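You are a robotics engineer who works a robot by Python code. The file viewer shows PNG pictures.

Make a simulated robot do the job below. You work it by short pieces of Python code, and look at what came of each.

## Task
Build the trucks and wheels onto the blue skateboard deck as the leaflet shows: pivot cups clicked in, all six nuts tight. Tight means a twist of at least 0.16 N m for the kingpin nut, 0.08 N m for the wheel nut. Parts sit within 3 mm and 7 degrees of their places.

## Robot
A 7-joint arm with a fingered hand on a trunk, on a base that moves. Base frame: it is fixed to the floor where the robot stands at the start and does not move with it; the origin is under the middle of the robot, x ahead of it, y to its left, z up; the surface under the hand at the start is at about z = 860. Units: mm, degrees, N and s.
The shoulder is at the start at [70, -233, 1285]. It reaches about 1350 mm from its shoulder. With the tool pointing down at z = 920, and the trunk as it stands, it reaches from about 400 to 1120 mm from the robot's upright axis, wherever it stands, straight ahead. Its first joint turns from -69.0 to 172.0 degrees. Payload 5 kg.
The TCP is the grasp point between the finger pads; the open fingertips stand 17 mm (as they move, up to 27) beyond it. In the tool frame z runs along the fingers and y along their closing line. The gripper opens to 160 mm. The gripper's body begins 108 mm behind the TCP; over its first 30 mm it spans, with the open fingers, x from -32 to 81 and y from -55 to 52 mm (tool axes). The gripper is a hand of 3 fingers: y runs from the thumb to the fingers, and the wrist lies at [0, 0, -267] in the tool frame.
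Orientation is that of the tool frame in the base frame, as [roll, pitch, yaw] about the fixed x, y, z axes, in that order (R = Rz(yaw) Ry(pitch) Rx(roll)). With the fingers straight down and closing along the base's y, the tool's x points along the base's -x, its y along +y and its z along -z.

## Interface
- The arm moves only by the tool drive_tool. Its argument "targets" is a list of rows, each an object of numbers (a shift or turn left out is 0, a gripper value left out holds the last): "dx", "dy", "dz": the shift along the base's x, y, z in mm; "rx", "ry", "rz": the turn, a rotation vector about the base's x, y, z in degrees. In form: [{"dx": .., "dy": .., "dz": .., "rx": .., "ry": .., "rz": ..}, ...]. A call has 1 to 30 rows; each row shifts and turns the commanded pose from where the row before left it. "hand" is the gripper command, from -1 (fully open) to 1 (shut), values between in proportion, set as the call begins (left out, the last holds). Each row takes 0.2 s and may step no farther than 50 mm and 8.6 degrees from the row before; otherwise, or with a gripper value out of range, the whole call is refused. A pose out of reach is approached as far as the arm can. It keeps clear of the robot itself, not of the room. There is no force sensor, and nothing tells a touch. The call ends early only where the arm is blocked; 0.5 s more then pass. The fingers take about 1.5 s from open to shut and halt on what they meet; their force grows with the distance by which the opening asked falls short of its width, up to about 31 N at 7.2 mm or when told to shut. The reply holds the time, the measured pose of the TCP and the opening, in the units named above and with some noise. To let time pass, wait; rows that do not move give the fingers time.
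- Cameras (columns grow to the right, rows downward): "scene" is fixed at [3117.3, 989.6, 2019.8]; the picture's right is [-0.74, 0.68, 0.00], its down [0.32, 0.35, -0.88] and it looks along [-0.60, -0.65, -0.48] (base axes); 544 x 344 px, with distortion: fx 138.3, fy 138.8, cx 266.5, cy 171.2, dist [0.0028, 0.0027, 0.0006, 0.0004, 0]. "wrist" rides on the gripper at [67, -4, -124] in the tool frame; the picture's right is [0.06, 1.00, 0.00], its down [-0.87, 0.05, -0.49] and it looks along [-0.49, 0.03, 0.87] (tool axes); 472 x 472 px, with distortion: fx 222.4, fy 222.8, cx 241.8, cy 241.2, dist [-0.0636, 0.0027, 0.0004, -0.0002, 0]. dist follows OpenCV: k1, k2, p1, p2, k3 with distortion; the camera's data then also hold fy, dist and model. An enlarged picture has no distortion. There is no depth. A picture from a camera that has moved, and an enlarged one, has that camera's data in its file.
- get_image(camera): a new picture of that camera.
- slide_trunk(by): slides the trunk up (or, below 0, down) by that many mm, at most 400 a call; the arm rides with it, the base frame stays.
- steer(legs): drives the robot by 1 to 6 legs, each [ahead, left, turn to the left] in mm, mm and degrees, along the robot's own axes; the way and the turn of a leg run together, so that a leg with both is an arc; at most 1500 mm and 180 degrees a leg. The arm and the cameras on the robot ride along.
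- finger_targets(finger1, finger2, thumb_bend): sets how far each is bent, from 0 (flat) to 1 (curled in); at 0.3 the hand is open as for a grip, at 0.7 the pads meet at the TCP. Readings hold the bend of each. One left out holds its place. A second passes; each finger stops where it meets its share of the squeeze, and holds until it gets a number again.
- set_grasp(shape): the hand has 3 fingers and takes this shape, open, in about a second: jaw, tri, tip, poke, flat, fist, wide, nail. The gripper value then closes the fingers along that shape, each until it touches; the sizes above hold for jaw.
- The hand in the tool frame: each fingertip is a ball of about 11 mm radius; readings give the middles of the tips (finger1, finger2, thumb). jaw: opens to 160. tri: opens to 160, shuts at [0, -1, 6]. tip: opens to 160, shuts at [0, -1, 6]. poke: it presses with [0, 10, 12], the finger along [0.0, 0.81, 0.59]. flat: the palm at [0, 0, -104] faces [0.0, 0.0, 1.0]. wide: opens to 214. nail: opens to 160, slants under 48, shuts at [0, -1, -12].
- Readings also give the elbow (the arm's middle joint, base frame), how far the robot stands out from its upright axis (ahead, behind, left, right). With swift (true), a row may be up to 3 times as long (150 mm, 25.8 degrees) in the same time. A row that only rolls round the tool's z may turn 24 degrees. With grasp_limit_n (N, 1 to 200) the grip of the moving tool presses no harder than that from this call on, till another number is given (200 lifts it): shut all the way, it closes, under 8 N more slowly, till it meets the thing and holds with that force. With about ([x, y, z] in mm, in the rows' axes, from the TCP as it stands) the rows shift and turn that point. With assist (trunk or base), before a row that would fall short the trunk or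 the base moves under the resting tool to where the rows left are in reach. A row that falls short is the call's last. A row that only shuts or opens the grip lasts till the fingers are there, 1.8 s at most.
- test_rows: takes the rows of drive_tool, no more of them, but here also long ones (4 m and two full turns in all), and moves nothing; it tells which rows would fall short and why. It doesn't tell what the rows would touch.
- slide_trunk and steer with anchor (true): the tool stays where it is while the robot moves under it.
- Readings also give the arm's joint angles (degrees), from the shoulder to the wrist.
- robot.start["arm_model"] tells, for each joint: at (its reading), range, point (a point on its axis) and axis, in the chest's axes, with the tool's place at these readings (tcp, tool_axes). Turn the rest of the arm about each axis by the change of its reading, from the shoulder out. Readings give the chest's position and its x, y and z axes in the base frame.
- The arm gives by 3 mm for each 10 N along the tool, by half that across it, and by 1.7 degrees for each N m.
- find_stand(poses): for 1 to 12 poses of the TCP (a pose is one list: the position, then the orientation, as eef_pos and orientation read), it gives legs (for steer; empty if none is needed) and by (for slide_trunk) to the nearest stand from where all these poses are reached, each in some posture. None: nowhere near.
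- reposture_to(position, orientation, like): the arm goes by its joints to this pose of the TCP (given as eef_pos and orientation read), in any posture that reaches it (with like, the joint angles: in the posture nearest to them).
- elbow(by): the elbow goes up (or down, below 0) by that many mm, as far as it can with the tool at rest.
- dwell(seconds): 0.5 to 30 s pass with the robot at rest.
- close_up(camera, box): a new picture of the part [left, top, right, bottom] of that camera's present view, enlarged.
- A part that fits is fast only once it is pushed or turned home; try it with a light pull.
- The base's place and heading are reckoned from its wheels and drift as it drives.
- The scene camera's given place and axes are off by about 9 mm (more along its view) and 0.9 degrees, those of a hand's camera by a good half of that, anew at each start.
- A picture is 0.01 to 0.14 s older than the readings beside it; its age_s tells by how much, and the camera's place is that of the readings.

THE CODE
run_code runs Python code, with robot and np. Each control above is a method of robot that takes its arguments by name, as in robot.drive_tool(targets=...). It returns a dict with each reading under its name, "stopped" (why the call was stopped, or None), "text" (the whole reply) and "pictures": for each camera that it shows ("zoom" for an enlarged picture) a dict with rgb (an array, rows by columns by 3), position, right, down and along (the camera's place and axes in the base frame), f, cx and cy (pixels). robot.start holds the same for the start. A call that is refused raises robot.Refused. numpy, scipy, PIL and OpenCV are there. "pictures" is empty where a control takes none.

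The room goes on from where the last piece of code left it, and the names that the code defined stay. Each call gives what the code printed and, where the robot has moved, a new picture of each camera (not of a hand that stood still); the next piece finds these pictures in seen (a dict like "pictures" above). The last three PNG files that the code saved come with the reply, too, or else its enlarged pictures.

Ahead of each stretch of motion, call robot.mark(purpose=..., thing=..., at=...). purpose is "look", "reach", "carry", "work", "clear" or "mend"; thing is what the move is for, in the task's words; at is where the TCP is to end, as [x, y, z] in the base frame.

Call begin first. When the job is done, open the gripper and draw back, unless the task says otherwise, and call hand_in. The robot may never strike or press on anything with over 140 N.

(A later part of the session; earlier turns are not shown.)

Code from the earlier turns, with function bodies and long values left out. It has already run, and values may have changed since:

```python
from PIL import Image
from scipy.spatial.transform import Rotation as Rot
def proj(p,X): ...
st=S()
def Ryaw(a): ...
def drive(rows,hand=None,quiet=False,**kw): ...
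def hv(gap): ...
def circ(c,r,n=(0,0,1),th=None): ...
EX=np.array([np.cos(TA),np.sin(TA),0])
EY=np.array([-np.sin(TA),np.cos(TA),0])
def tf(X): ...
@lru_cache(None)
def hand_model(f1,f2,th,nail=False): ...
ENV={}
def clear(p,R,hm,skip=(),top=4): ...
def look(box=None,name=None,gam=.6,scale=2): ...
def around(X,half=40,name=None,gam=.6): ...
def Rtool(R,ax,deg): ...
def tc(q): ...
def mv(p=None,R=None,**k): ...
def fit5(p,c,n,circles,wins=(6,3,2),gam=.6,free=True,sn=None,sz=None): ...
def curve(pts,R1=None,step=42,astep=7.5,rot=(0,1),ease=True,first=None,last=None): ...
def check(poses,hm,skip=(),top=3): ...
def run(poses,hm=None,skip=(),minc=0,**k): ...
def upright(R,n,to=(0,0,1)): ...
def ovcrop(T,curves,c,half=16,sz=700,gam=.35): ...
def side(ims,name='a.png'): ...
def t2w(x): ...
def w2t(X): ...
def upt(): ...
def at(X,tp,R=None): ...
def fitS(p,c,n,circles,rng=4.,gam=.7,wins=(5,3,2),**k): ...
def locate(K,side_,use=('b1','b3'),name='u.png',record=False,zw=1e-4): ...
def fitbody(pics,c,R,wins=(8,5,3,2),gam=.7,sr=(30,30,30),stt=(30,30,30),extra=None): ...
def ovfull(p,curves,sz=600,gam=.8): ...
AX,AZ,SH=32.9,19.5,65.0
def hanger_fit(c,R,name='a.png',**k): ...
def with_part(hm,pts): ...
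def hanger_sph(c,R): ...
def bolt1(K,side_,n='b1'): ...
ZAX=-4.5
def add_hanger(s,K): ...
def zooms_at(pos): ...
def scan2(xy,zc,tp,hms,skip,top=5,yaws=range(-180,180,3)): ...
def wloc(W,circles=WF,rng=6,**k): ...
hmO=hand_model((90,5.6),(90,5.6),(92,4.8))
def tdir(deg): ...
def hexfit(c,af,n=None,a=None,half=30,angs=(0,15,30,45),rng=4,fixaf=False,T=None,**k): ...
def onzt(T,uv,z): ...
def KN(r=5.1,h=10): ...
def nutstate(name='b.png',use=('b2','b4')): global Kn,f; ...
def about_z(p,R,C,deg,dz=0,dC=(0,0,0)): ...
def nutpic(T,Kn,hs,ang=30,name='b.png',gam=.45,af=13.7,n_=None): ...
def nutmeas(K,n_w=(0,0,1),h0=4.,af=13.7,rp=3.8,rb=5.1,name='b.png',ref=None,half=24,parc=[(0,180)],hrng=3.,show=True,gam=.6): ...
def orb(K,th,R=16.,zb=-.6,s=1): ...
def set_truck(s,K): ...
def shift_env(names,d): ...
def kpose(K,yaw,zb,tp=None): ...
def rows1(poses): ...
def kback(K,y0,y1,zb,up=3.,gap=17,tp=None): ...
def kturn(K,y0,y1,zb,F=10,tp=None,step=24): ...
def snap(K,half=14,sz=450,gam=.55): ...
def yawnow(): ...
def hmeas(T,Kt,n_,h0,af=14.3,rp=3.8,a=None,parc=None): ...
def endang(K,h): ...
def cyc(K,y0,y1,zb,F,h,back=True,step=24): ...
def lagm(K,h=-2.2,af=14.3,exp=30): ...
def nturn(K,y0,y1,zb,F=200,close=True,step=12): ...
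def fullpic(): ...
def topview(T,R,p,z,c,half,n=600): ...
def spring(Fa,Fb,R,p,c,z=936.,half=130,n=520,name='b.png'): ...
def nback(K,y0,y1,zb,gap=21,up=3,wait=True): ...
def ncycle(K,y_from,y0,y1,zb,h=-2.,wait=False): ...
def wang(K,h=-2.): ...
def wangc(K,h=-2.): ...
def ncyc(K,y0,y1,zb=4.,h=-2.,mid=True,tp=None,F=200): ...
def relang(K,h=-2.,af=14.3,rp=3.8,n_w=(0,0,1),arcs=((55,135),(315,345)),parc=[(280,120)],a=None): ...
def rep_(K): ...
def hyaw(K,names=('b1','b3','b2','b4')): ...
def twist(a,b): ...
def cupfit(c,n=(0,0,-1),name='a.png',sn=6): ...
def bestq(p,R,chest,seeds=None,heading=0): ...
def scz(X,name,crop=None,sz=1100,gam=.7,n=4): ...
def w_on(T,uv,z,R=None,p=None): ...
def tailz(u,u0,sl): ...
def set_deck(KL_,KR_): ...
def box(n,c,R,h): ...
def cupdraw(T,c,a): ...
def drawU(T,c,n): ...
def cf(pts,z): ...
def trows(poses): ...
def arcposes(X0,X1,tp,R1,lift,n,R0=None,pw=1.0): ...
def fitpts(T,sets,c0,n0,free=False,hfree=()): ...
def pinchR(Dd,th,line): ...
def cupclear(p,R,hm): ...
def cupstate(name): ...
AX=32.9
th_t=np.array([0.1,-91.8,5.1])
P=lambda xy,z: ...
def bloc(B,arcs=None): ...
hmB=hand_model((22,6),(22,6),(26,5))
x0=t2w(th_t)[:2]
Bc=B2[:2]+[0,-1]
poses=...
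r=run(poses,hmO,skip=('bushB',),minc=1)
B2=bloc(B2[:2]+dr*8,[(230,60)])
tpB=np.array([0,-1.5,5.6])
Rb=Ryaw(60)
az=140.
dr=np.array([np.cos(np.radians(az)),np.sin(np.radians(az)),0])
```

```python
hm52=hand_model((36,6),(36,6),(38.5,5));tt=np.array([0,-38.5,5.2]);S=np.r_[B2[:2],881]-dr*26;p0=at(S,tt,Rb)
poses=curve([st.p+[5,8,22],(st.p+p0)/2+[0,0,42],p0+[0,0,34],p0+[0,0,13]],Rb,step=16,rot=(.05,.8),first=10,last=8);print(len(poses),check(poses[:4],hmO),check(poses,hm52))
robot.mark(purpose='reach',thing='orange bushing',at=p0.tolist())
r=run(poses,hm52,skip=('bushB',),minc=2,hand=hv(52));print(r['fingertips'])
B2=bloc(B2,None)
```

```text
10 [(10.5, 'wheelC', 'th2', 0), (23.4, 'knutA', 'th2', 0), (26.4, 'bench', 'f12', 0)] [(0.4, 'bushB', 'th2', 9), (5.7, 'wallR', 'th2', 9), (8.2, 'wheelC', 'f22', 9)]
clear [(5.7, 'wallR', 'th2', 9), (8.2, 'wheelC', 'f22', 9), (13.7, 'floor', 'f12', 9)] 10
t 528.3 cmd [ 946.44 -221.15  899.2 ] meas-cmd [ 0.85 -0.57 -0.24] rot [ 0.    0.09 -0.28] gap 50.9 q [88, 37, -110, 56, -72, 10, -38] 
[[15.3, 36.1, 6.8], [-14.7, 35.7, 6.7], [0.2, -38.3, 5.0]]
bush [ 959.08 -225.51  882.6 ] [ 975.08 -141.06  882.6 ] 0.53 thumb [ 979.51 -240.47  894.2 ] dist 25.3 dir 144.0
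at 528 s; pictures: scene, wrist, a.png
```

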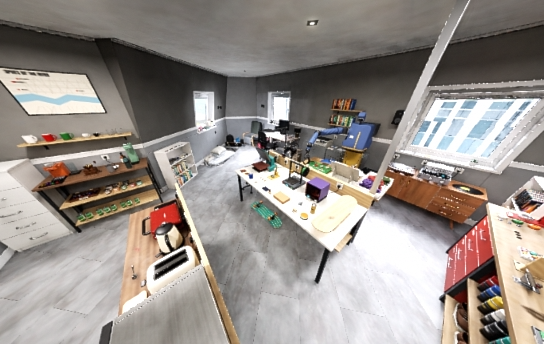

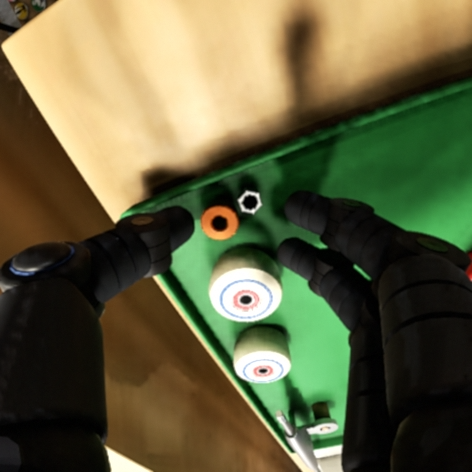

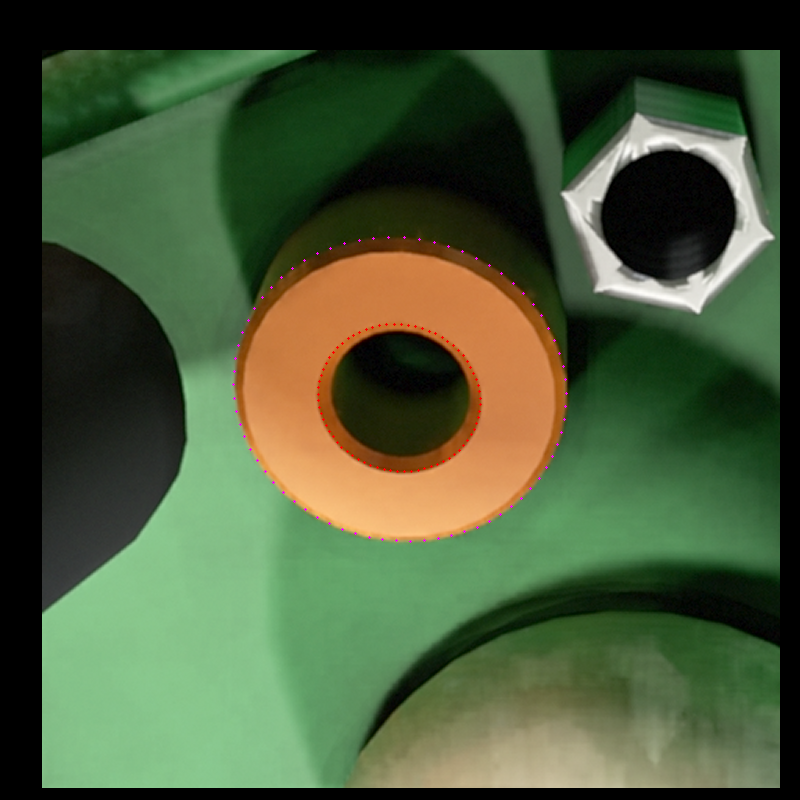

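```python
p0=at(np.r_[B2[:2],881.2]-dr*25.7,tt,Rb);u=np.array([np.cos(np.radians(141)),np.sin(np.radians(141)),0])
r=run([(p0+[0,0,6],Rb),(p0+u*1,Rb),(p0+u*6,Rb),(p0+u*12,Rb),(p0+u*18,Rb)]);print(r['fingertips'])
B2=bloc(B2+u*16,None)
q=around([933,-228,878],30);T=tc(q);f=fitS(T,w2t([934,-228.5,877.5]),upt(),[(5.1,0,None,0)],free=False,rng=6,gam=.7,sz=.05);KA=t2w(f['c']);print(KA,tf(KA))
```

```text
t 529.8 cmd [ 931.44 -211.45  886.4 ] meas-cmd [ 1.02 -0.35 -0.46] rot [-0.03  0.06 -0.3 ] gap 52.0 q [88, 38, -111, 60, -70, 9, -36] 
[[15.3, 36.1, 6.8], [-14.7, 35.7, 6.7], [0.2, -38.3, 5.0]]
bush [ 948.92 -214.08  882.51] [ 963.97 -130.56  882.51] 0.59 thumb [ 964.51 -230.77  881.4 ] dist 22.8 dir 133.0
[ 934.28 -225.95  876.25] [ 950.42 -143.66  876.25]
at 530 s; pictures: scene, wrist, a.png
```

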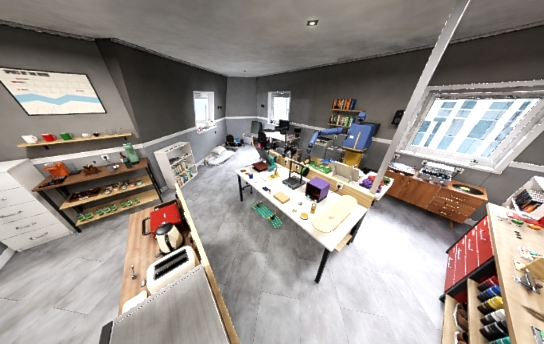

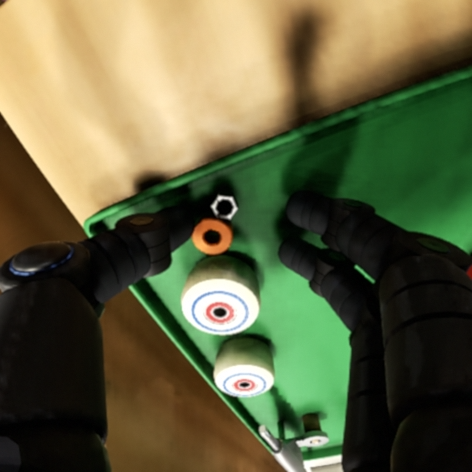

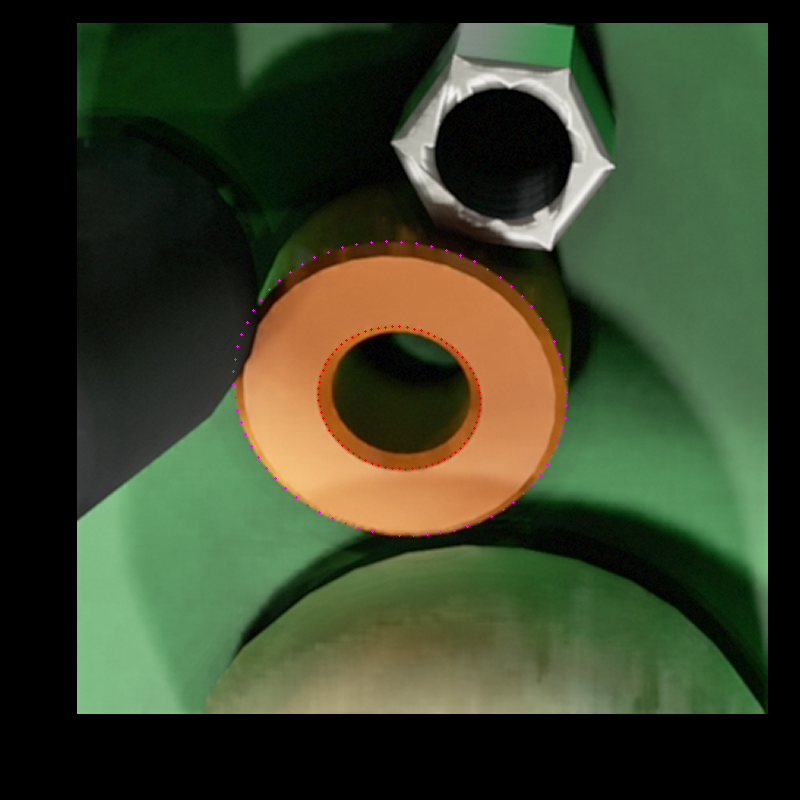

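```python
p1=at([938.3,-206.8,880.7],tpB,Rb);print(p1,clear(p1,Rb,hmB,skip=('bushB','floor','bench'),top=3))
r=mv(p1,n=1)
r=drive([{}],hand=hv(5),grasp_limit_n=4,quiet=True);look();print(r['clock'],r['fingertips'],r['finger_gap'],st.m-st.p)
q=around(t2w(tpB),45,'a.png');T=tc(q)
```

```text
[ 937.   -206.05  886.3 ] [(3.3, 'wheelC', 'f22'), (6.0, 'knutA', 'th2'), (17.8, 'wallR', 'th2')]
t 530.5 cmd [ 937.   -206.05  886.3 ] meas-cmd [ 1.05  0.12 -0.9 ] rot [-0.1   0.19 -0.27] gap 52.0 q [88, 37, -111, 59, -70, 10, -36] 
531.7 [[15.2, 16.0, 6.7], [-14.8, 16.2, 7.0], [-0.4, -18.4, 5.5]] 11.6 [ 0.97 -0.27 -0.67]
at 532 s; pictures: scene, wrist, a.png
```

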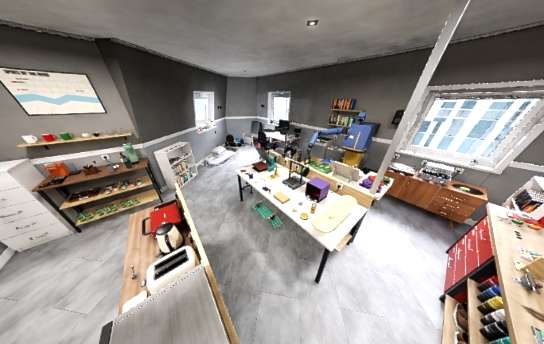

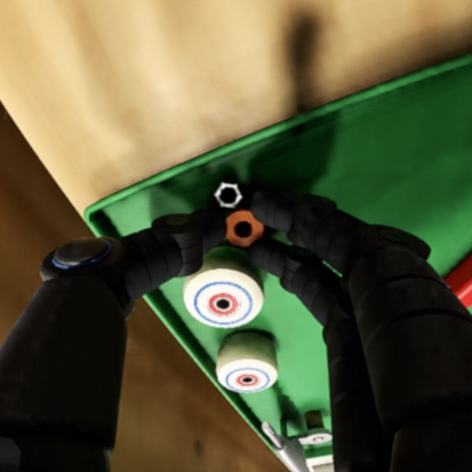

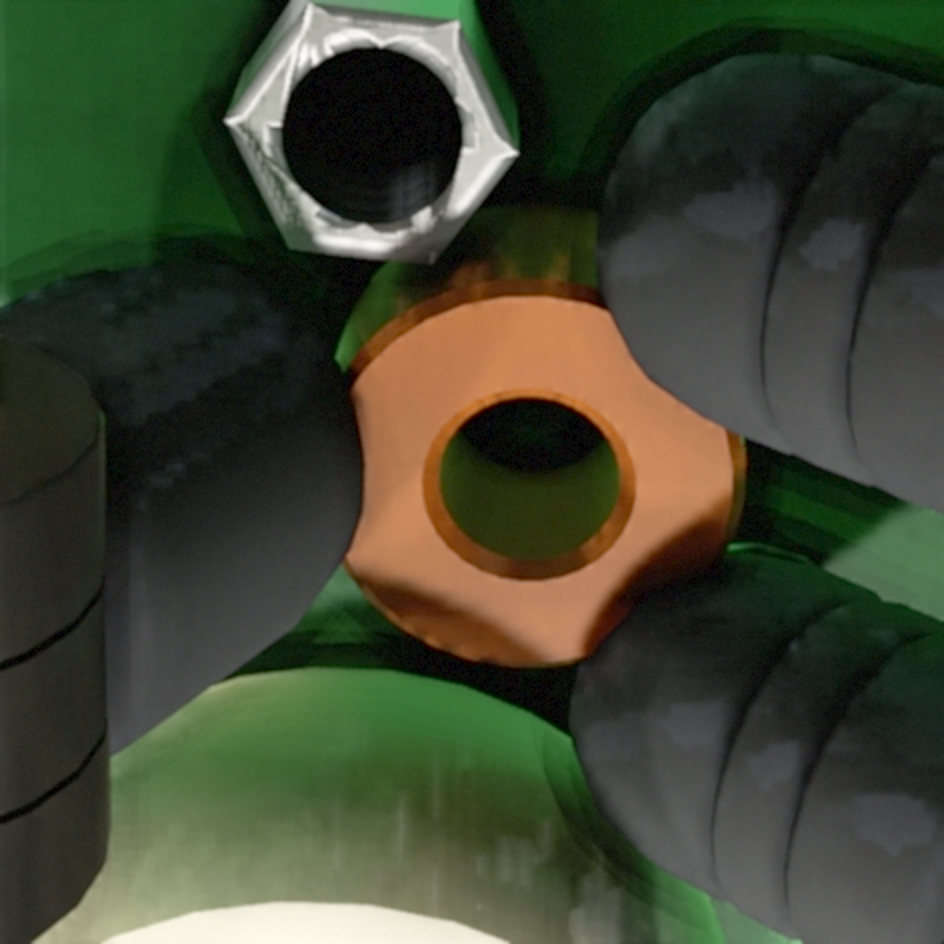

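```python
robot.mark(purpose='carry',thing='orange bushing',at=[592,93,971])
r=run([(st.p+[0,0,z],Rb) for z in (8,20,38)]);print(r['fingertips'])
def bfit(c=(0,3,3),name='a.png'):
    q=around(t2w(c),45);T=tc(q)
    f=fitS(T,np.array(c,float),[0,0,-1],[(12.5,-0.7,[(225,290),(70,130)],0),(6.05,0,None,0)],free=False,rng=4,gam=.7)
    f=fit5(T,f['c'],[0,0,-1],[(12.5,-0.7,[(225,290),(70,130)],0),(6.05,0,None,0),(5.2,-13.4,[(30,150)],0)],wins=(4,2),gam=.6,sn=4);print('bushing',f['c'],f['n'],round(f['res'],2));side([ovcrop(T,f['curves'],f['c'],20,800,.6)],name);return f
f=bfit()
```

```text
t 532.8 cmd [ 937.   -206.05  924.3 ] meas-cmd [2.23 0.3  0.23] rot [ 0.02 -0.01 -0.22] gap 11.2 q [91, 38, -110, 61, -73, 10, -35] 
[[15.2, 16.0, 6.7], [-14.8, 16.2, 7.0], [-0.4, -18.4, 5.5]]
bushing [1.11 2.41 3.25] [ 0.01 -0.04 -1.  ] 0.31
at 533 s; pictures: scene, wrist, a.png
```

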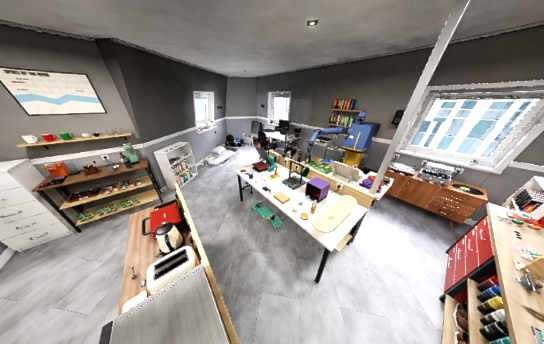

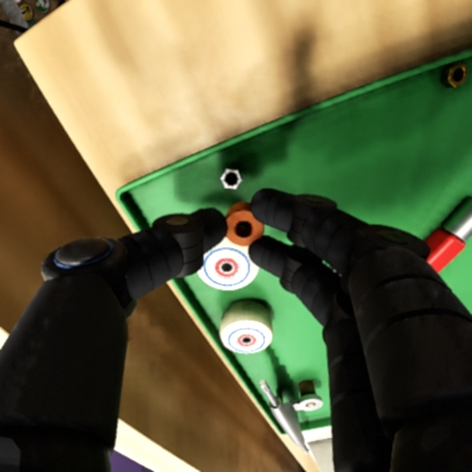

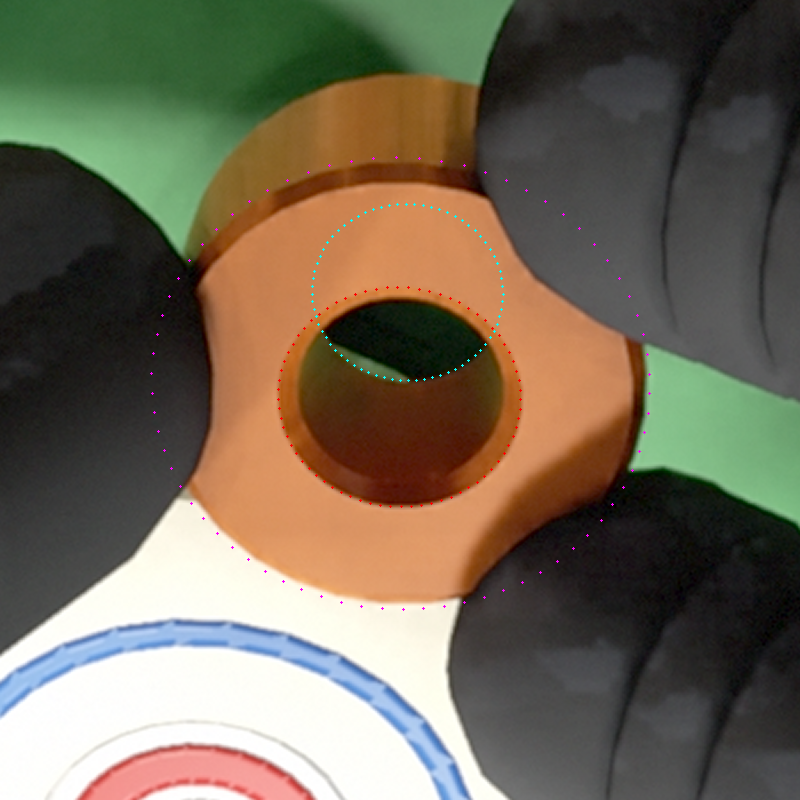

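```python
ENV.pop('bushB');ENV['knutA']=('cyl',np.array([934.3,-226.0]),8,867.8,878)
KR=np.array([592.3,92.5,998.0]);bT=np.array([0.7,2.4,4.2]);Rk_=Ryaw(85)
hmBu=with_part(hand_model((16,6.7),(16,6.7),(18.4,5.5)),[[0.7,2.4,11,12.5]])
Ph=at(KR+[0,0,14+8],bT,Rk_)
poses=curve([st.p+[-25,20,35],[720,-20,1020],Ph+[14,-13,12],Ph],Rk_,step=45,first=14,last=8)
r=run(poses,hmBu,minc=1);print(r['fingertips'])
K=locate(KR,'R',('b4','b2','b3'),'b.png')
f=bfit(bT)
```

```text
clear [(-0.3, 'kingR', 'part', 13), (12.6, 'wheelC', 'part', 0), (30.3, 'knutA', 'part', 0)] 14
Traceback (most recent call last):
  File "code303", line 6, in <module>
    r=run(poses,hmBu,minc=1);print(r['fingertips'])
  File "code42", line 36, in run
    if c[0][0]<minc: raise Exception('too close')
                     ^^^^^^^^^^^^^^^^^^^^^^^^^^^^
Exception: too close
at 533 s; pictures: none, as the robot has not moved
```

```python
ENV['kingR']=('cyl',KR[:2].copy(),4.8,940,999)
Ph=at(KR+[0,0,14+11],bT,Rk_)
poses=curve([st.p+[-25,20,35],[720,-20,1022],Ph+[14,-13,12],Ph],Rk_,step=45,first=14,last=8)
r=run(poses,hmBu,minc=1);print(r['fingertips'])
K=locate(KR,'R',('b4','b2','b3'),'b.png')
f=bfit(bT)
```

```text
clear [(4.7, 'kingR', 'part', 13), (12.6, 'wheelC', 'part', 0), (30.3, 'knutA', 'part', 0)] 14
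t 535.9 cmd [ 594.75   92.99 1027.2 ] meas-cmd [ 0.54 -1.47  0.22] rot [-0.14  0.23 -0.63] gap 11.2 q [106, 38, -114, 126, -72, 2, 2] 
[[15.2, 16.0, 6.7], [-14.8, 16.2, 7.0], [-0.4, -18.4, 5.5]]
b4 38 25.6 ; b2 44 26.2 ; b3 46 27.1 ; kingpin top [592.29  93.95 997.  ] [0.46, 0.48, 0.57]
bushing [0.78 2.35 3.6 ] [ 0.02 -0.06 -1.  ] 0.28
at 536 s; pictures: scene, wrist, b.png, a.png
```

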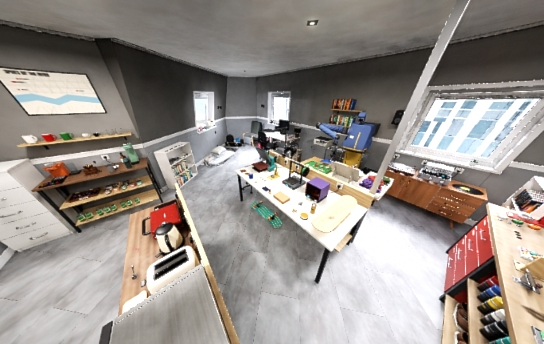

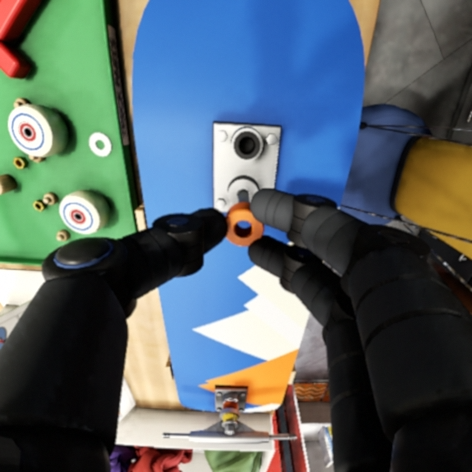

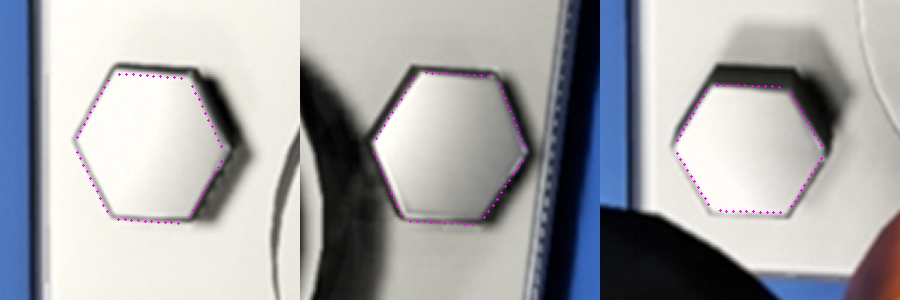

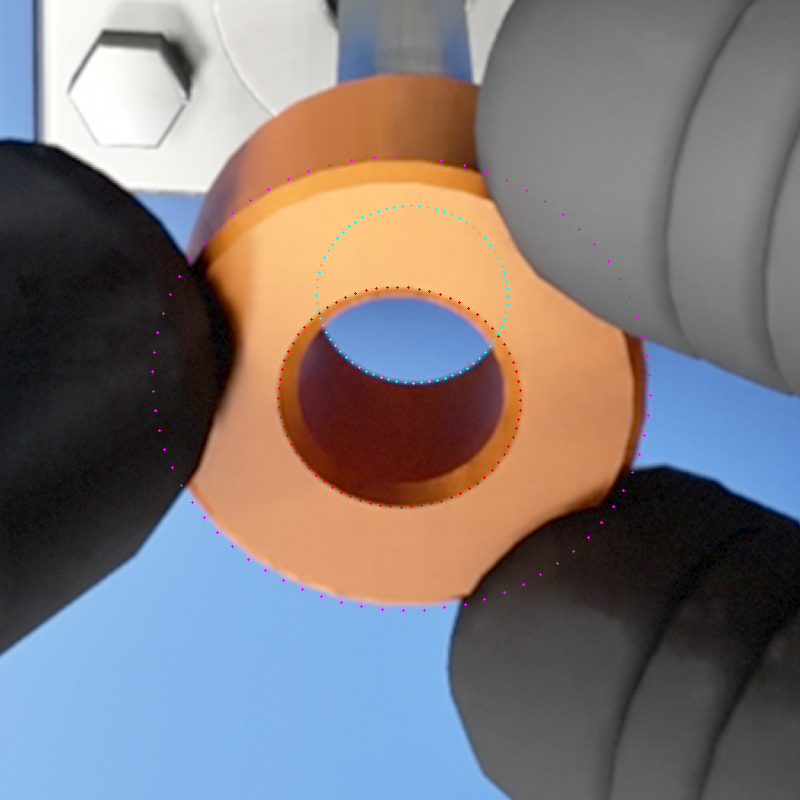

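```python
bb=np.array([0.3,3.15,17.9]);Rl=upright(st.R,f['n'])
P1=at([592.0,92.3,1000.0],bb,Rl)
r=run([(st.p+(P1-st.p)*[.8,.8,.55],Rl),(P1,Rl)])
K=locate(KR,'R',('b4','b2','b3'),None);print(t2w(bb))
q=around(t2w(bT),30,'a.png');T=tc(q)
side([ovcrop(T,[proj(T,circ(w2t(K-[.5,0,0]),3.8,upt())),proj(T,circ(bb,5.2,upt()))],bb,14,800,.6)],'b.png')
```

```text
t 536.8 cmd [ 594.16   92.68 1018.05] meas-cmd [ 0.21 -1.17  0.86] rot [ 0.02  0.16 -0.58] gap 11.2 q [106, 37, -115, 128, -72, -3, 4] 
b4 56 25.7 ; b2 38 24.7 ; b3 34 27.1 ; kingpin top [593.16  93.84 997.45] [0.26, 0.54, 0.61]
[ 592.    92.3 1000. ]
at 537 s; pictures: scene, wrist, a.png, b.png
```

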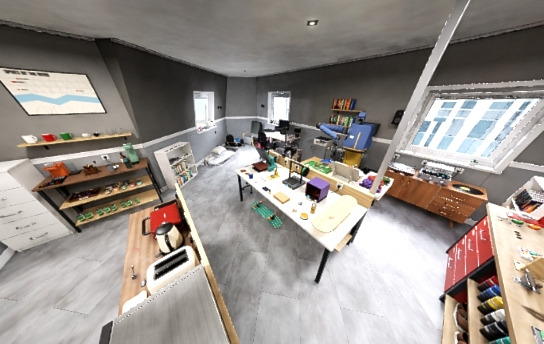

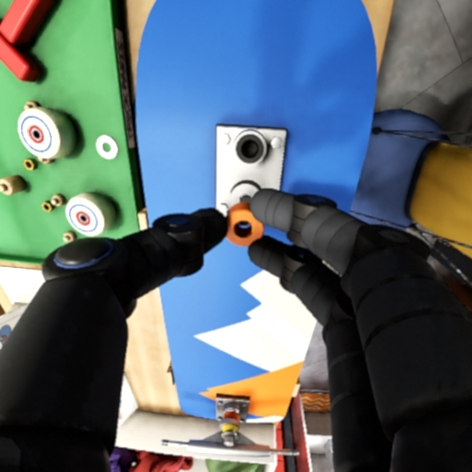

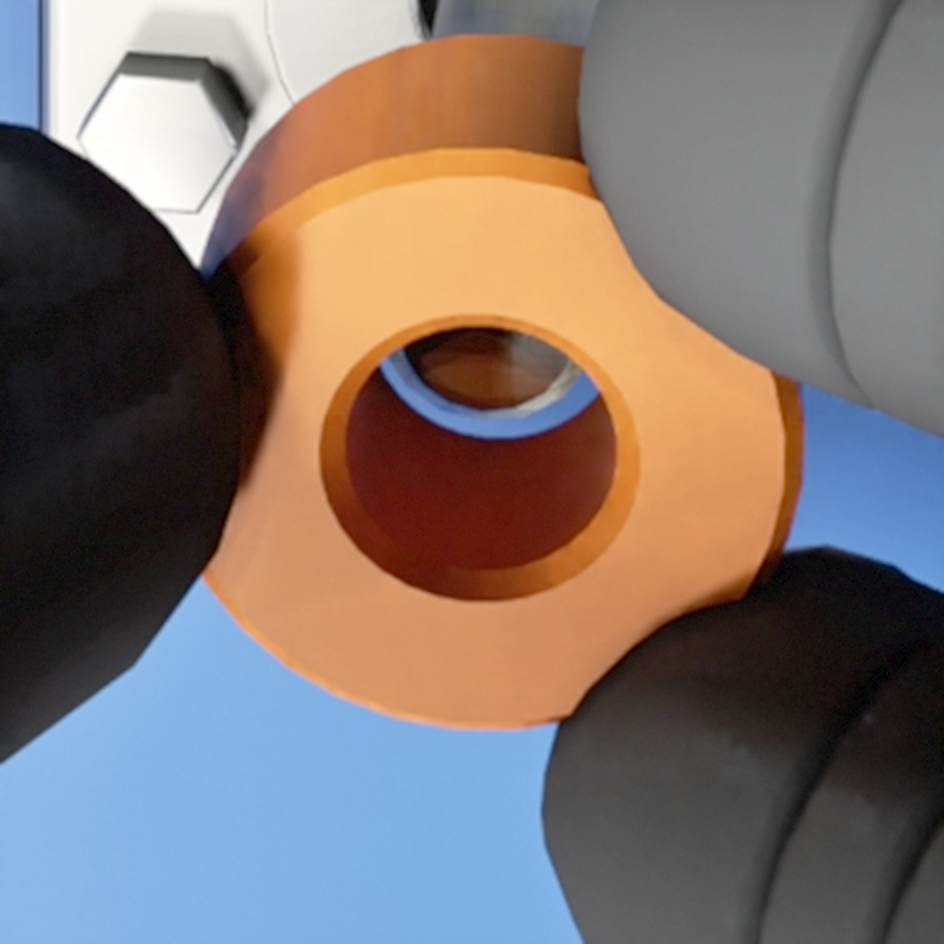

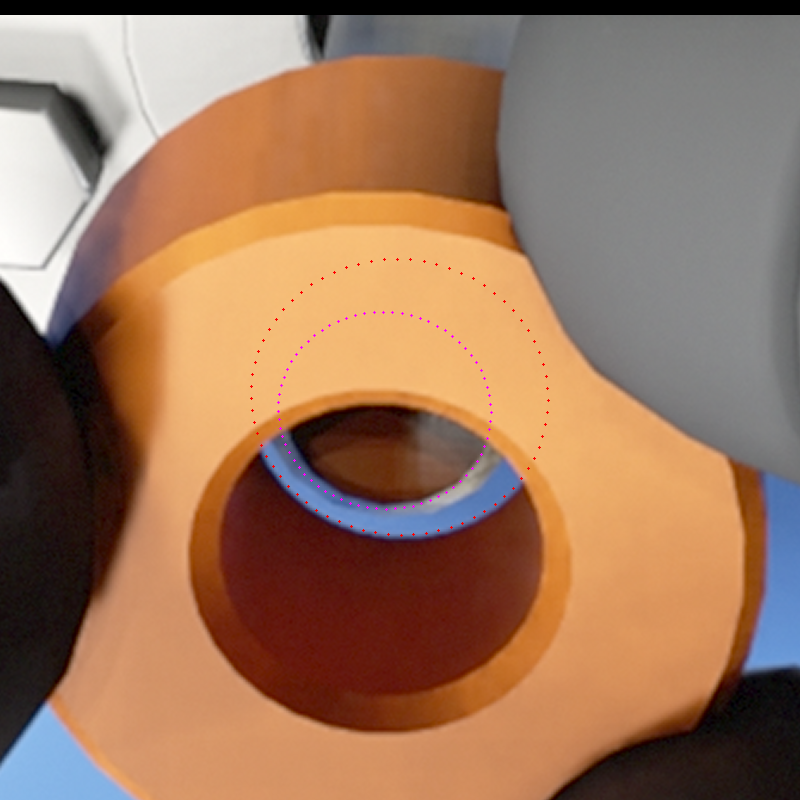

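```python
P1=st.p+[.45,1.15,0]
r=run([(P1+[0,0,-1],Rl),(P1+[0,0,-6],Rl),(P1+[0,0,-14],Rl)]);print(r['fingertips'])
assert abs((st.m-st.p)[2])<2.2
r=run([(P1+[0,0,-z],Rl) for z in (28,40,45)]);print(r['fingertips'])
q=around(t2w(bT),45,'a.png')
```

```text
t 537.7 cmd [ 594.61   93.83 1004.05] meas-cmd [ 0.48 -0.86  0.51] rot [-0.09  0.3  -0.59] gap 11.2 q [104, 37, -116, 128, -71, -4, 3] 
[[15.2, 16.0, 6.7], [-14.8, 16.2, 7.0], [-0.4, -18.4, 5.5]]
t 538.9 cmd [594.61  93.83 973.05] meas-cmd [ 0.84 -1.45  0.05] rot [-0.08  0.15 -0.63] gap 11.2 q [101, 36, -116, 126, -70, -7, 2] 
[[15.2, 16.0, 6.7], [-14.8, 16.2, 7.0], [-0.4, -18.4, 5.5]]
at 539 s; pictures: scene, wrist, a.png
```

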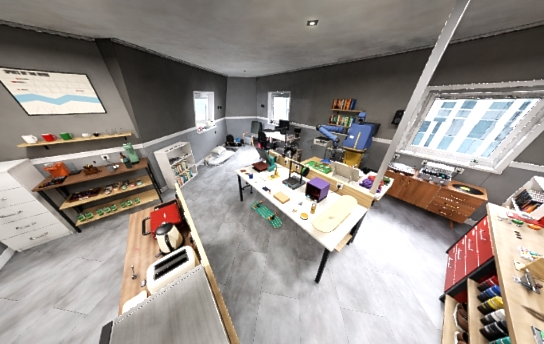

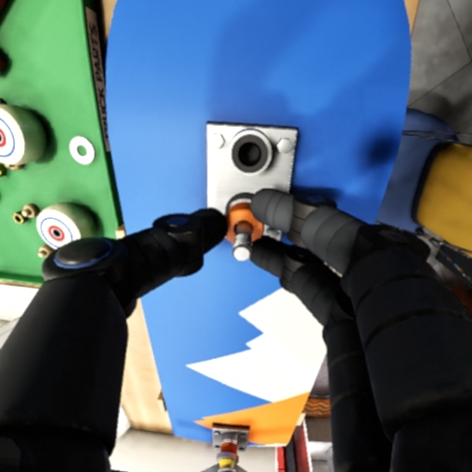

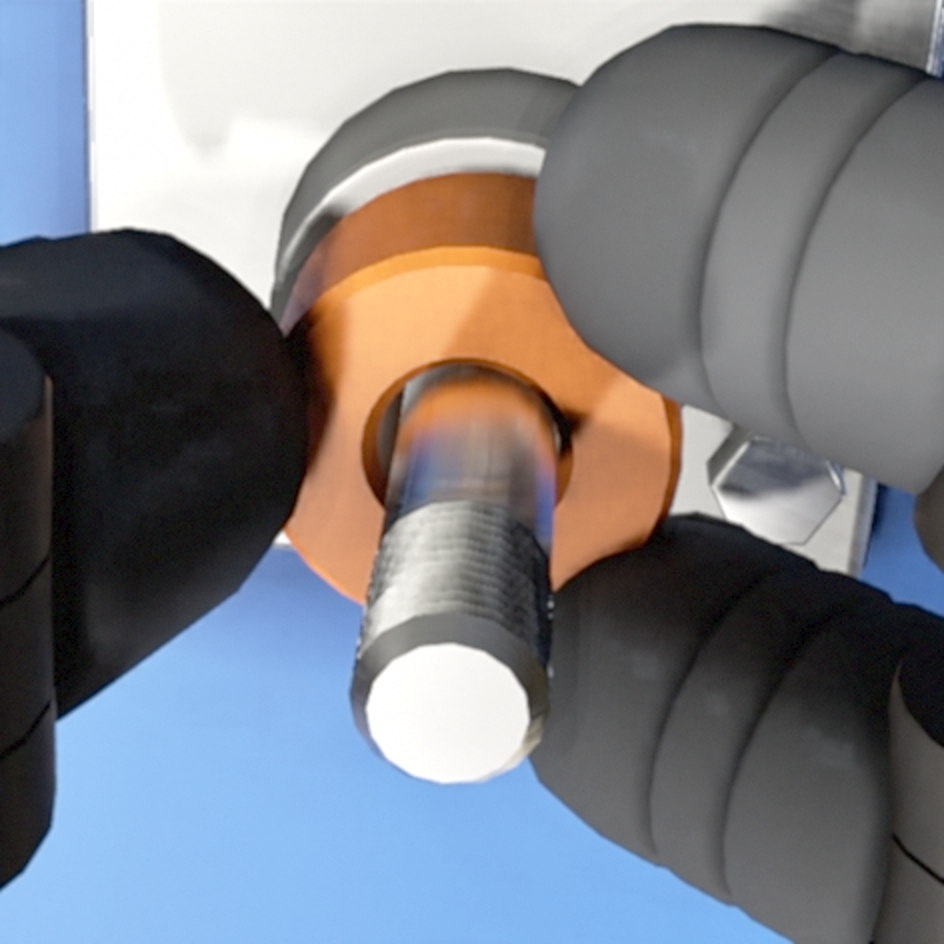

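```python
robot.mark(purpose='clear',thing='orange bushing',at=(st.p+[0,0,50]).tolist())
r=run([(st.p+[0,0,-1],Rl),(st.p+[0,0,-1],Rl)],hand=hv(34),grasp_limit_n=200)
r=run([(st.p+[0,0,z],Rl) for z in (12,32,48)])
q=around(KR-[0,0,30],45,'a.png')
print(AZ,ZAX,SH,ENV['ring2'],ENV['axle2'],ENV['body2'])
ENV['stackR']=('cyl',KR[:2].copy(),16.5,940,974)
Rh=Ryaw(-5);hmHc=hand_model((16.5,6),(16.5,6),(17.5,4.5));hmHo=hand_model((28,6),(28,6),(28,5))
for off in range(-40,41,5):
    p=at(KR-AX*EY+off*EX+[0,0,ZAX],[0,-.5,5.5],Rh);print(off,clear(p,Rh,hmHc,top=2),clear(p,Rh,hmHo,top=1))
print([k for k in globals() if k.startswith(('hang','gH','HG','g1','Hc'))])
```

```text
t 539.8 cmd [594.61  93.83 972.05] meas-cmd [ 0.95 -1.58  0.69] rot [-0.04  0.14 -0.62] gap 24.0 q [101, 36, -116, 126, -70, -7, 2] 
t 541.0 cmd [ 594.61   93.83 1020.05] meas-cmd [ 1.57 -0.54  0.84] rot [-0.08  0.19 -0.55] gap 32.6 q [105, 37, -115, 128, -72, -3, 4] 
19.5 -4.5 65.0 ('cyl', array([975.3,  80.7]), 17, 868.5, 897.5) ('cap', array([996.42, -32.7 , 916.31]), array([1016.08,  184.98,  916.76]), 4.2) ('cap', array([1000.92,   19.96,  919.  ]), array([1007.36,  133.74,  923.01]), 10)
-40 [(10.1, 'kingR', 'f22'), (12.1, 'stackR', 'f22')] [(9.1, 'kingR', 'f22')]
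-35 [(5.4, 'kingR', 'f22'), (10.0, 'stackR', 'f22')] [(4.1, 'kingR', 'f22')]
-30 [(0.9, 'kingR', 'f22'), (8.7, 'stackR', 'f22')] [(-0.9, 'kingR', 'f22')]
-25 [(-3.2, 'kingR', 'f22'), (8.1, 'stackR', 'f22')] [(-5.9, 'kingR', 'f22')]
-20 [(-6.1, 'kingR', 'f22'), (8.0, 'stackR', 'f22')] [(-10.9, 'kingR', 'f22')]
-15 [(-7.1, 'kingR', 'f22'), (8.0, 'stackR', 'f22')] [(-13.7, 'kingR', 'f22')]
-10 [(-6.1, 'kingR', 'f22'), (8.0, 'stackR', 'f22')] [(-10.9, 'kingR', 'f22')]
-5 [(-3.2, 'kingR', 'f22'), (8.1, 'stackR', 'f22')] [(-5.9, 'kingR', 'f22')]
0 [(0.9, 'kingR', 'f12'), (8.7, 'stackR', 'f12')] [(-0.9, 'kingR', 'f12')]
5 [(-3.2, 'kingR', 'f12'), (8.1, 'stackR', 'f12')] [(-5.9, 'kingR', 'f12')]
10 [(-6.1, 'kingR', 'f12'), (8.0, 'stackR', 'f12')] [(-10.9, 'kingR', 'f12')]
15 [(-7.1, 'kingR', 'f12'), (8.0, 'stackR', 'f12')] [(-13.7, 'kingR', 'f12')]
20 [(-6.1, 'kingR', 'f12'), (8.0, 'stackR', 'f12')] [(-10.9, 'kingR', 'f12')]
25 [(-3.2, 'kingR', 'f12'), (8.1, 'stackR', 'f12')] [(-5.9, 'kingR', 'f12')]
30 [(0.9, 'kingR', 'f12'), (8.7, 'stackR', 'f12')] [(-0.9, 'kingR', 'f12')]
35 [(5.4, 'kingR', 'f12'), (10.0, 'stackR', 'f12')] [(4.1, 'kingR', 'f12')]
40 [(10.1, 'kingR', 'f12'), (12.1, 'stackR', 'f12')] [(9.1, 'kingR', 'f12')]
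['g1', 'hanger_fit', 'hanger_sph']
at 541 s; pictures: scene, wrist, a.png
```

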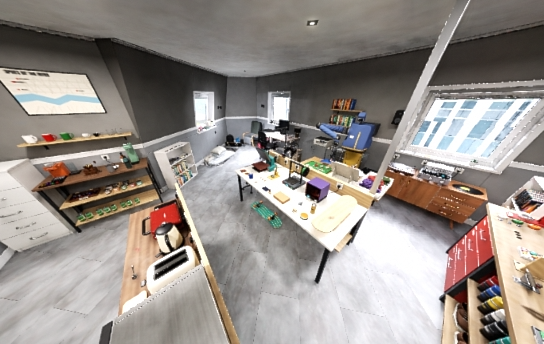

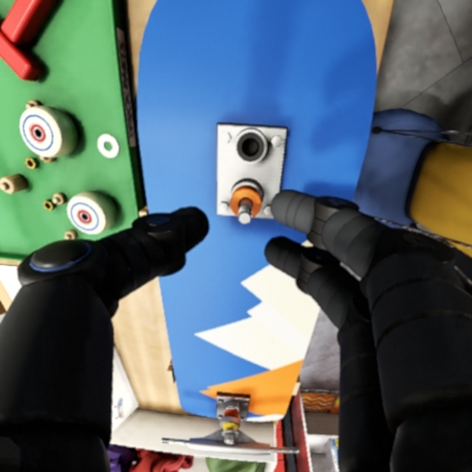

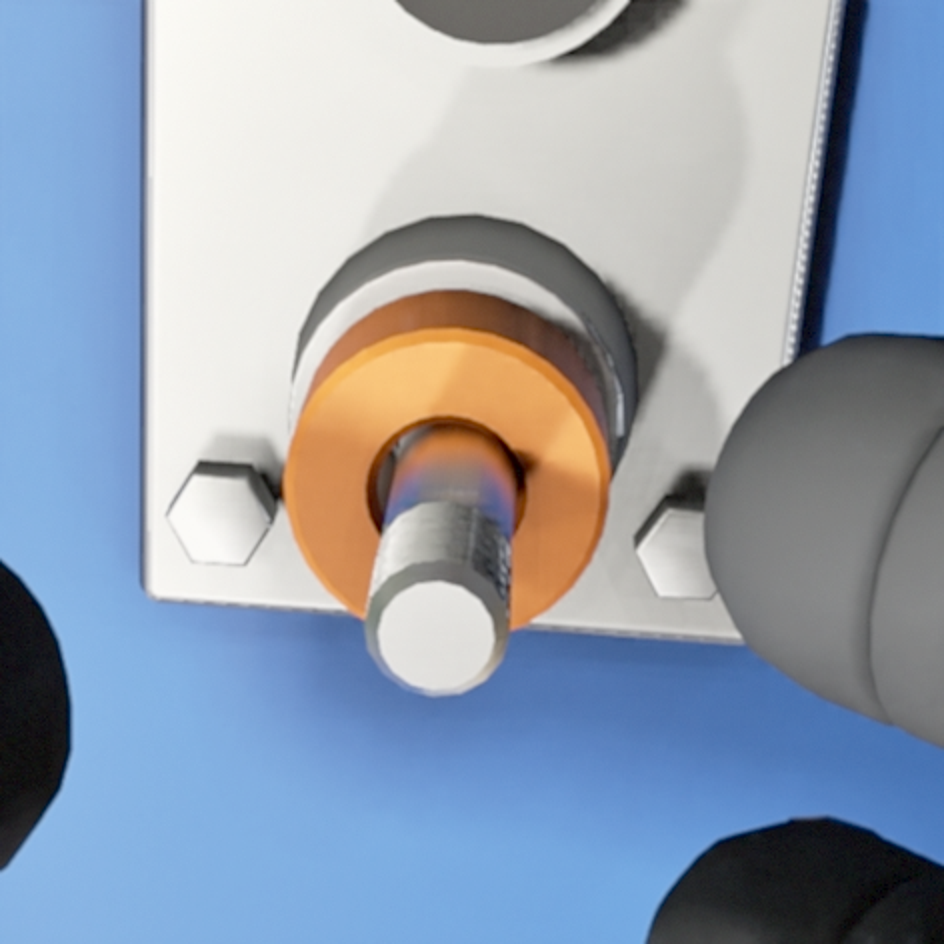

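```python
Rg=Ryaw(85);tpH=np.array([0,-.5,5.5]);ring2=np.array([975.3,80.7,896.3])
Xg=ring2+AX*EX+33*EY+[0,0,AZ];Pg=at(Xg,tpH,Rg);print(Pg,clear(Pg,Rg,hmHo,skip=('axle2','body2')))
poses=curve([st.p+[50,0,8],[850,90,1005],Pg+[-25,-2,48],Pg+[0,0,30]],Rg,step=48,first=16,last=12,rot=(0,.5))
robot.mark(purpose='reach',thing='hanger',at=Pg.tolist())
r=run(poses,hmHo,minc=3);print(r['fingertips'])
q=look();Image.fromarray((255*(q['rgb']/255.)**.7).astype(np.uint8)).resize((944,944),Image.BICUBIC).save('b.png')
```

```text
[1010.45  110.75  921.3 ] [(6.9, 'ring2', 'f12'), (23.5, 'wallF', 'th2'), (35.8, 'floor', 'f12'), (38.8, 'bench', 'f12')]
clear [(9.0, 'kingR', 'f12', 0), (11.3, 'body2', 'f22', 11), (24.1, 'axle2', 'f12', 11)] 12
t 543.9 cmd [1010.45  110.75  951.3 ] meas-cmd [ 2.46 -1.15  0.56] rot [-0.02  0.3  -0.35] gap 32.6 q [95, 11, -122, 50, -68, 23, -42] 
[[14.6, 28.3, 6.1], [-14.6, 27.3, 6.7], [0.2, -29.5, 5.0]]
at 544 s; pictures: scene, wrist, b.png
```

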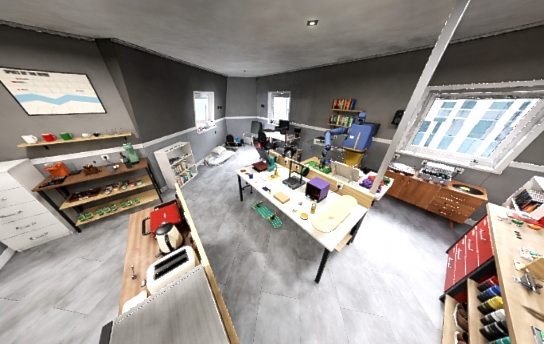

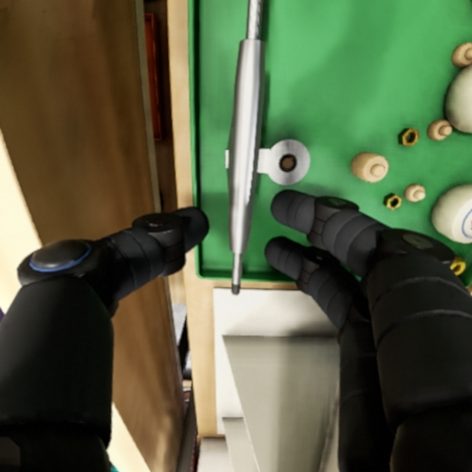

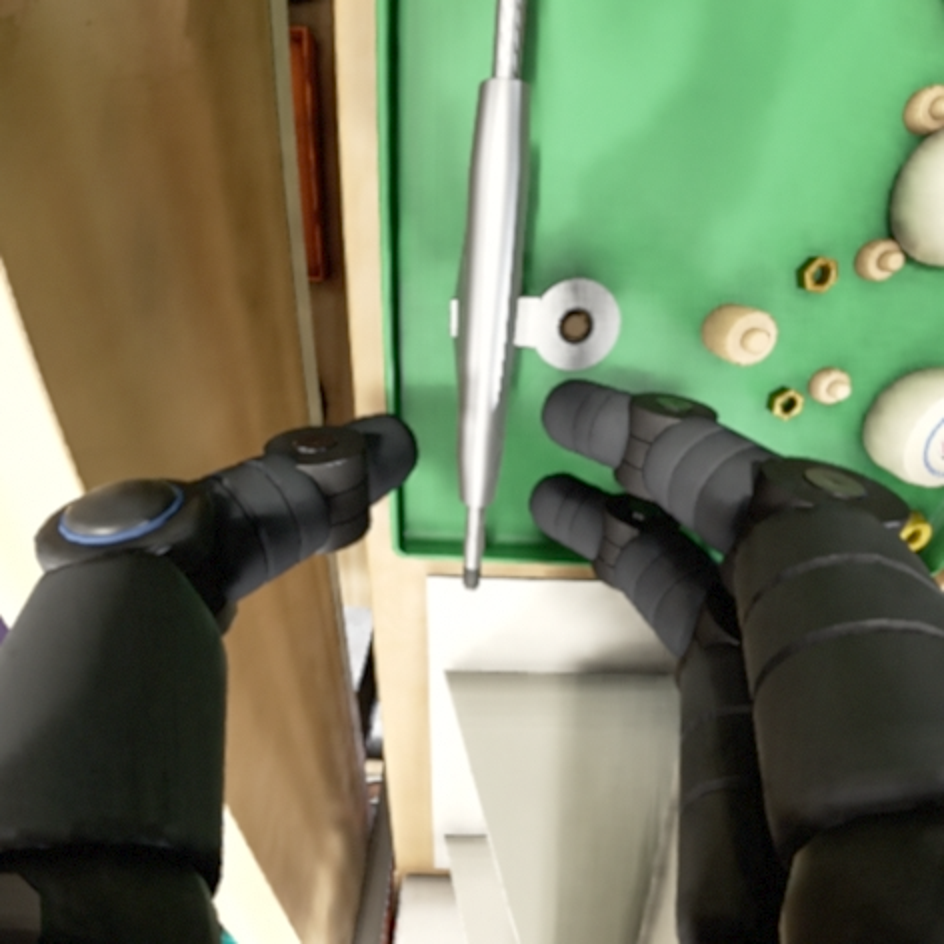

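```python
def hanger_fit2(c,R,name='a.png',ring=((215,150),(0,359)),**k):
    pics=[]
    for X,half,prs in(((0,0,0),45,[('c',(0,0,0),(0,0,1),16.5,*ring[0],0),('c',(0,0,0),(0,0,1),6.95,*ring[1],0)]),
        ((AX,-66,AZ),45,[('y',(AX,-68,AZ),(AX,-80,AZ),4.0,(1,-1),0),('y',(AX,-60,AZ),(AX,-64.5,AZ),7.1,(1,-1),0)]),
        ((AX,88,AZ),40,[('y',(AX,75,AZ),(AX,98,AZ),4.0,(1,-1),0)])):
        pics.append((tc(around(t2w(c+R.apply(X)),half)),prs))
    g=fitbody(pics,c,R,**k);side([ovfull(p,cv) for (p,_),cv in zip(pics,g['curves'])],name)
    print('hanger ring in tool',g['c'],'world',t2w(g['c']),'rpy',(st.R*g['R']).as_euler('xyz',degrees=True),round(g['res'],2),g['rs']);return g
q=around(ring2,45);T=tc(q);f=fitS(T,w2t(ring2),upt(),[(16.5,0,[(215,150)],0),(6.95,0,None,0)],free=False,rng=5,gam=.7);print(t2w(f['c']),f['res'])
RT_=Rot.from_euler('z',-5,degrees=True)
g=hanger_fit2(f['c'],st.R.inv()*RT_,wins=(14,8,5,3,2),sr=(2,2,10))
```

```text
[974.18  81.39 895.2 ] 0.1867493567904164
hanger ring in tool [32.32 33.72 56.72] world [974.05  81.49 894.58] rpy [-1.5   0.65 -4.62] 0.23 [-0.06, -0.04, 0.1, 0.0, -0.12]
at 544 s; pictures: a.png
```

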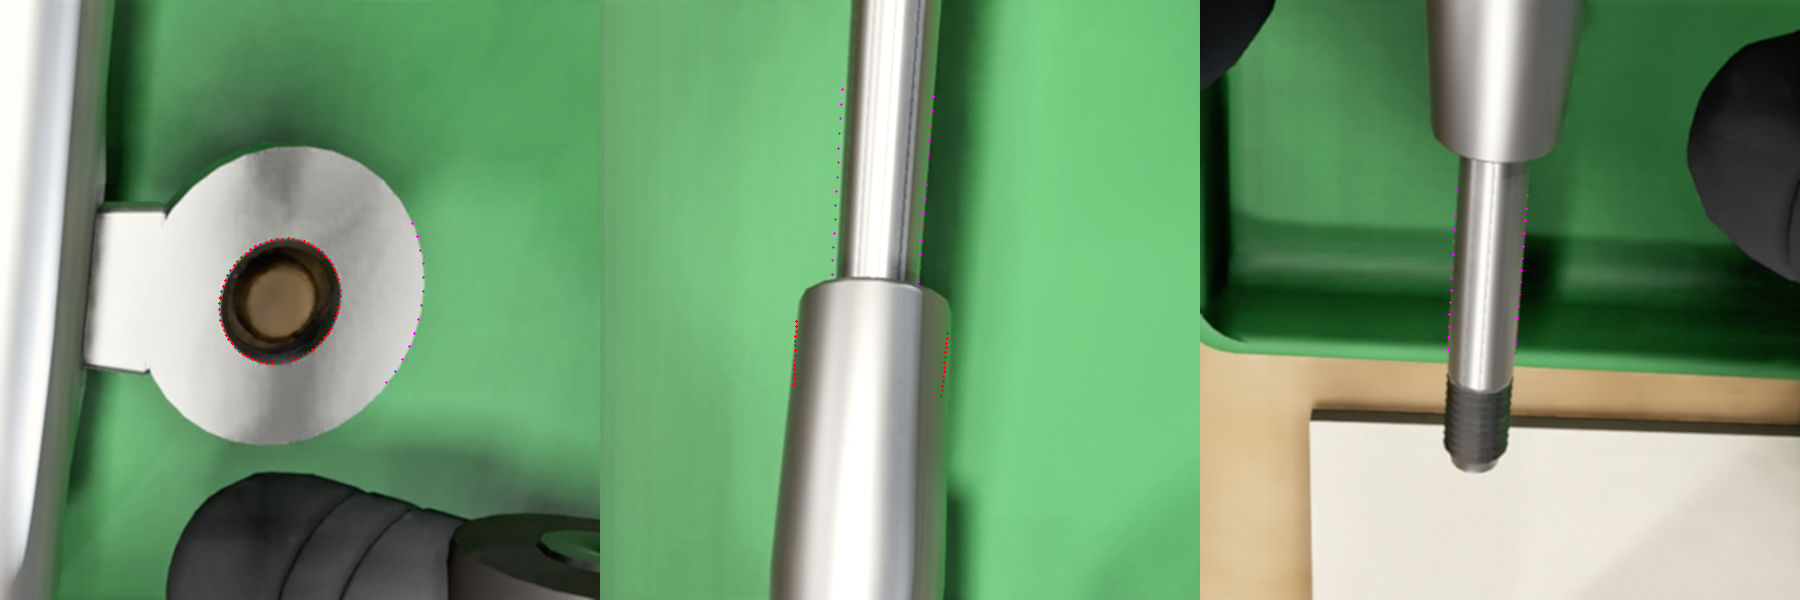

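```python
ring2=np.array([974.3,81.4,895.3]);Xg=ring2+AX*EX+33*EY+[0,0,AZ-.3];Pg=at(Xg,tpH,Rg)
r=run([(st.p+(Pg-st.p)*[1,1,.45],Rg),(Pg+[0,0,5],Rg),(Pg,Rg)])
r=drive([{}],hand=1,grasp_limit_n=200,quiet=True);look();print(r['clock'],r['fingertips'],r['finger_gap'],st.m-st.p)
robot.mark(purpose='carry',thing='hanger',at=[623,57,999])
r=run([(Pg+[0,0,z],Rg) for z in (6,18,40)]);print(r['fingertips'])
q=around(t2w([33,33,25]),45);T=tc(q);f=fitS(T,np.array([33,32.5,25.]),upt(),[(16.5,0,[(215,60)],0),(6.95,0,None,0)],free=False,rng=4,gam=.7);print(f['c'],f['res'])
g=hanger_fit2(f['c'],st.R.inv()*RT_,ring=((130,315),(0,359)),wins=(14,8,5,3,2),sr=(6,10,10))
```

```text
t 545.0 cmd [1009.45  111.45  920.  ] meas-cmd [1.76 0.12 0.55] rot [-0.12  0.07 -0.35] gap 32.6 q [93, 10, -123, 49, -66, 22, -42] 
546.5 [[15.1, 17.0, 6.3], [-15.1, 16.1, 5.5], [0.5, -17.2, 5.0]] 12.3 [1.87 0.06 0.27]
t 547.6 cmd [1009.45  111.45  960.  ] meas-cmd [ 1.3  -0.81  0.25] rot [ 0.05  0.   -0.42] gap 12.3 q [96, 11, -122, 52, -68, 23, -41] 
[[15.1, 17.0, 6.3], [-15.1, 16.1, 5.5], [0.5, -17.2, 5.0]]
[33.12 33.15 24.56] 0.2293859568136542
hanger ring in tool [33.15 33.11 24.46] world [973.57  81.31 935.54] rpy [ 1.06 -1.01 -5.6 ] 0.12 [-0.11, 0.01, -0.25, 2.18, 0.01]
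at 548 s; pictures: scene, wrist, a.png
```

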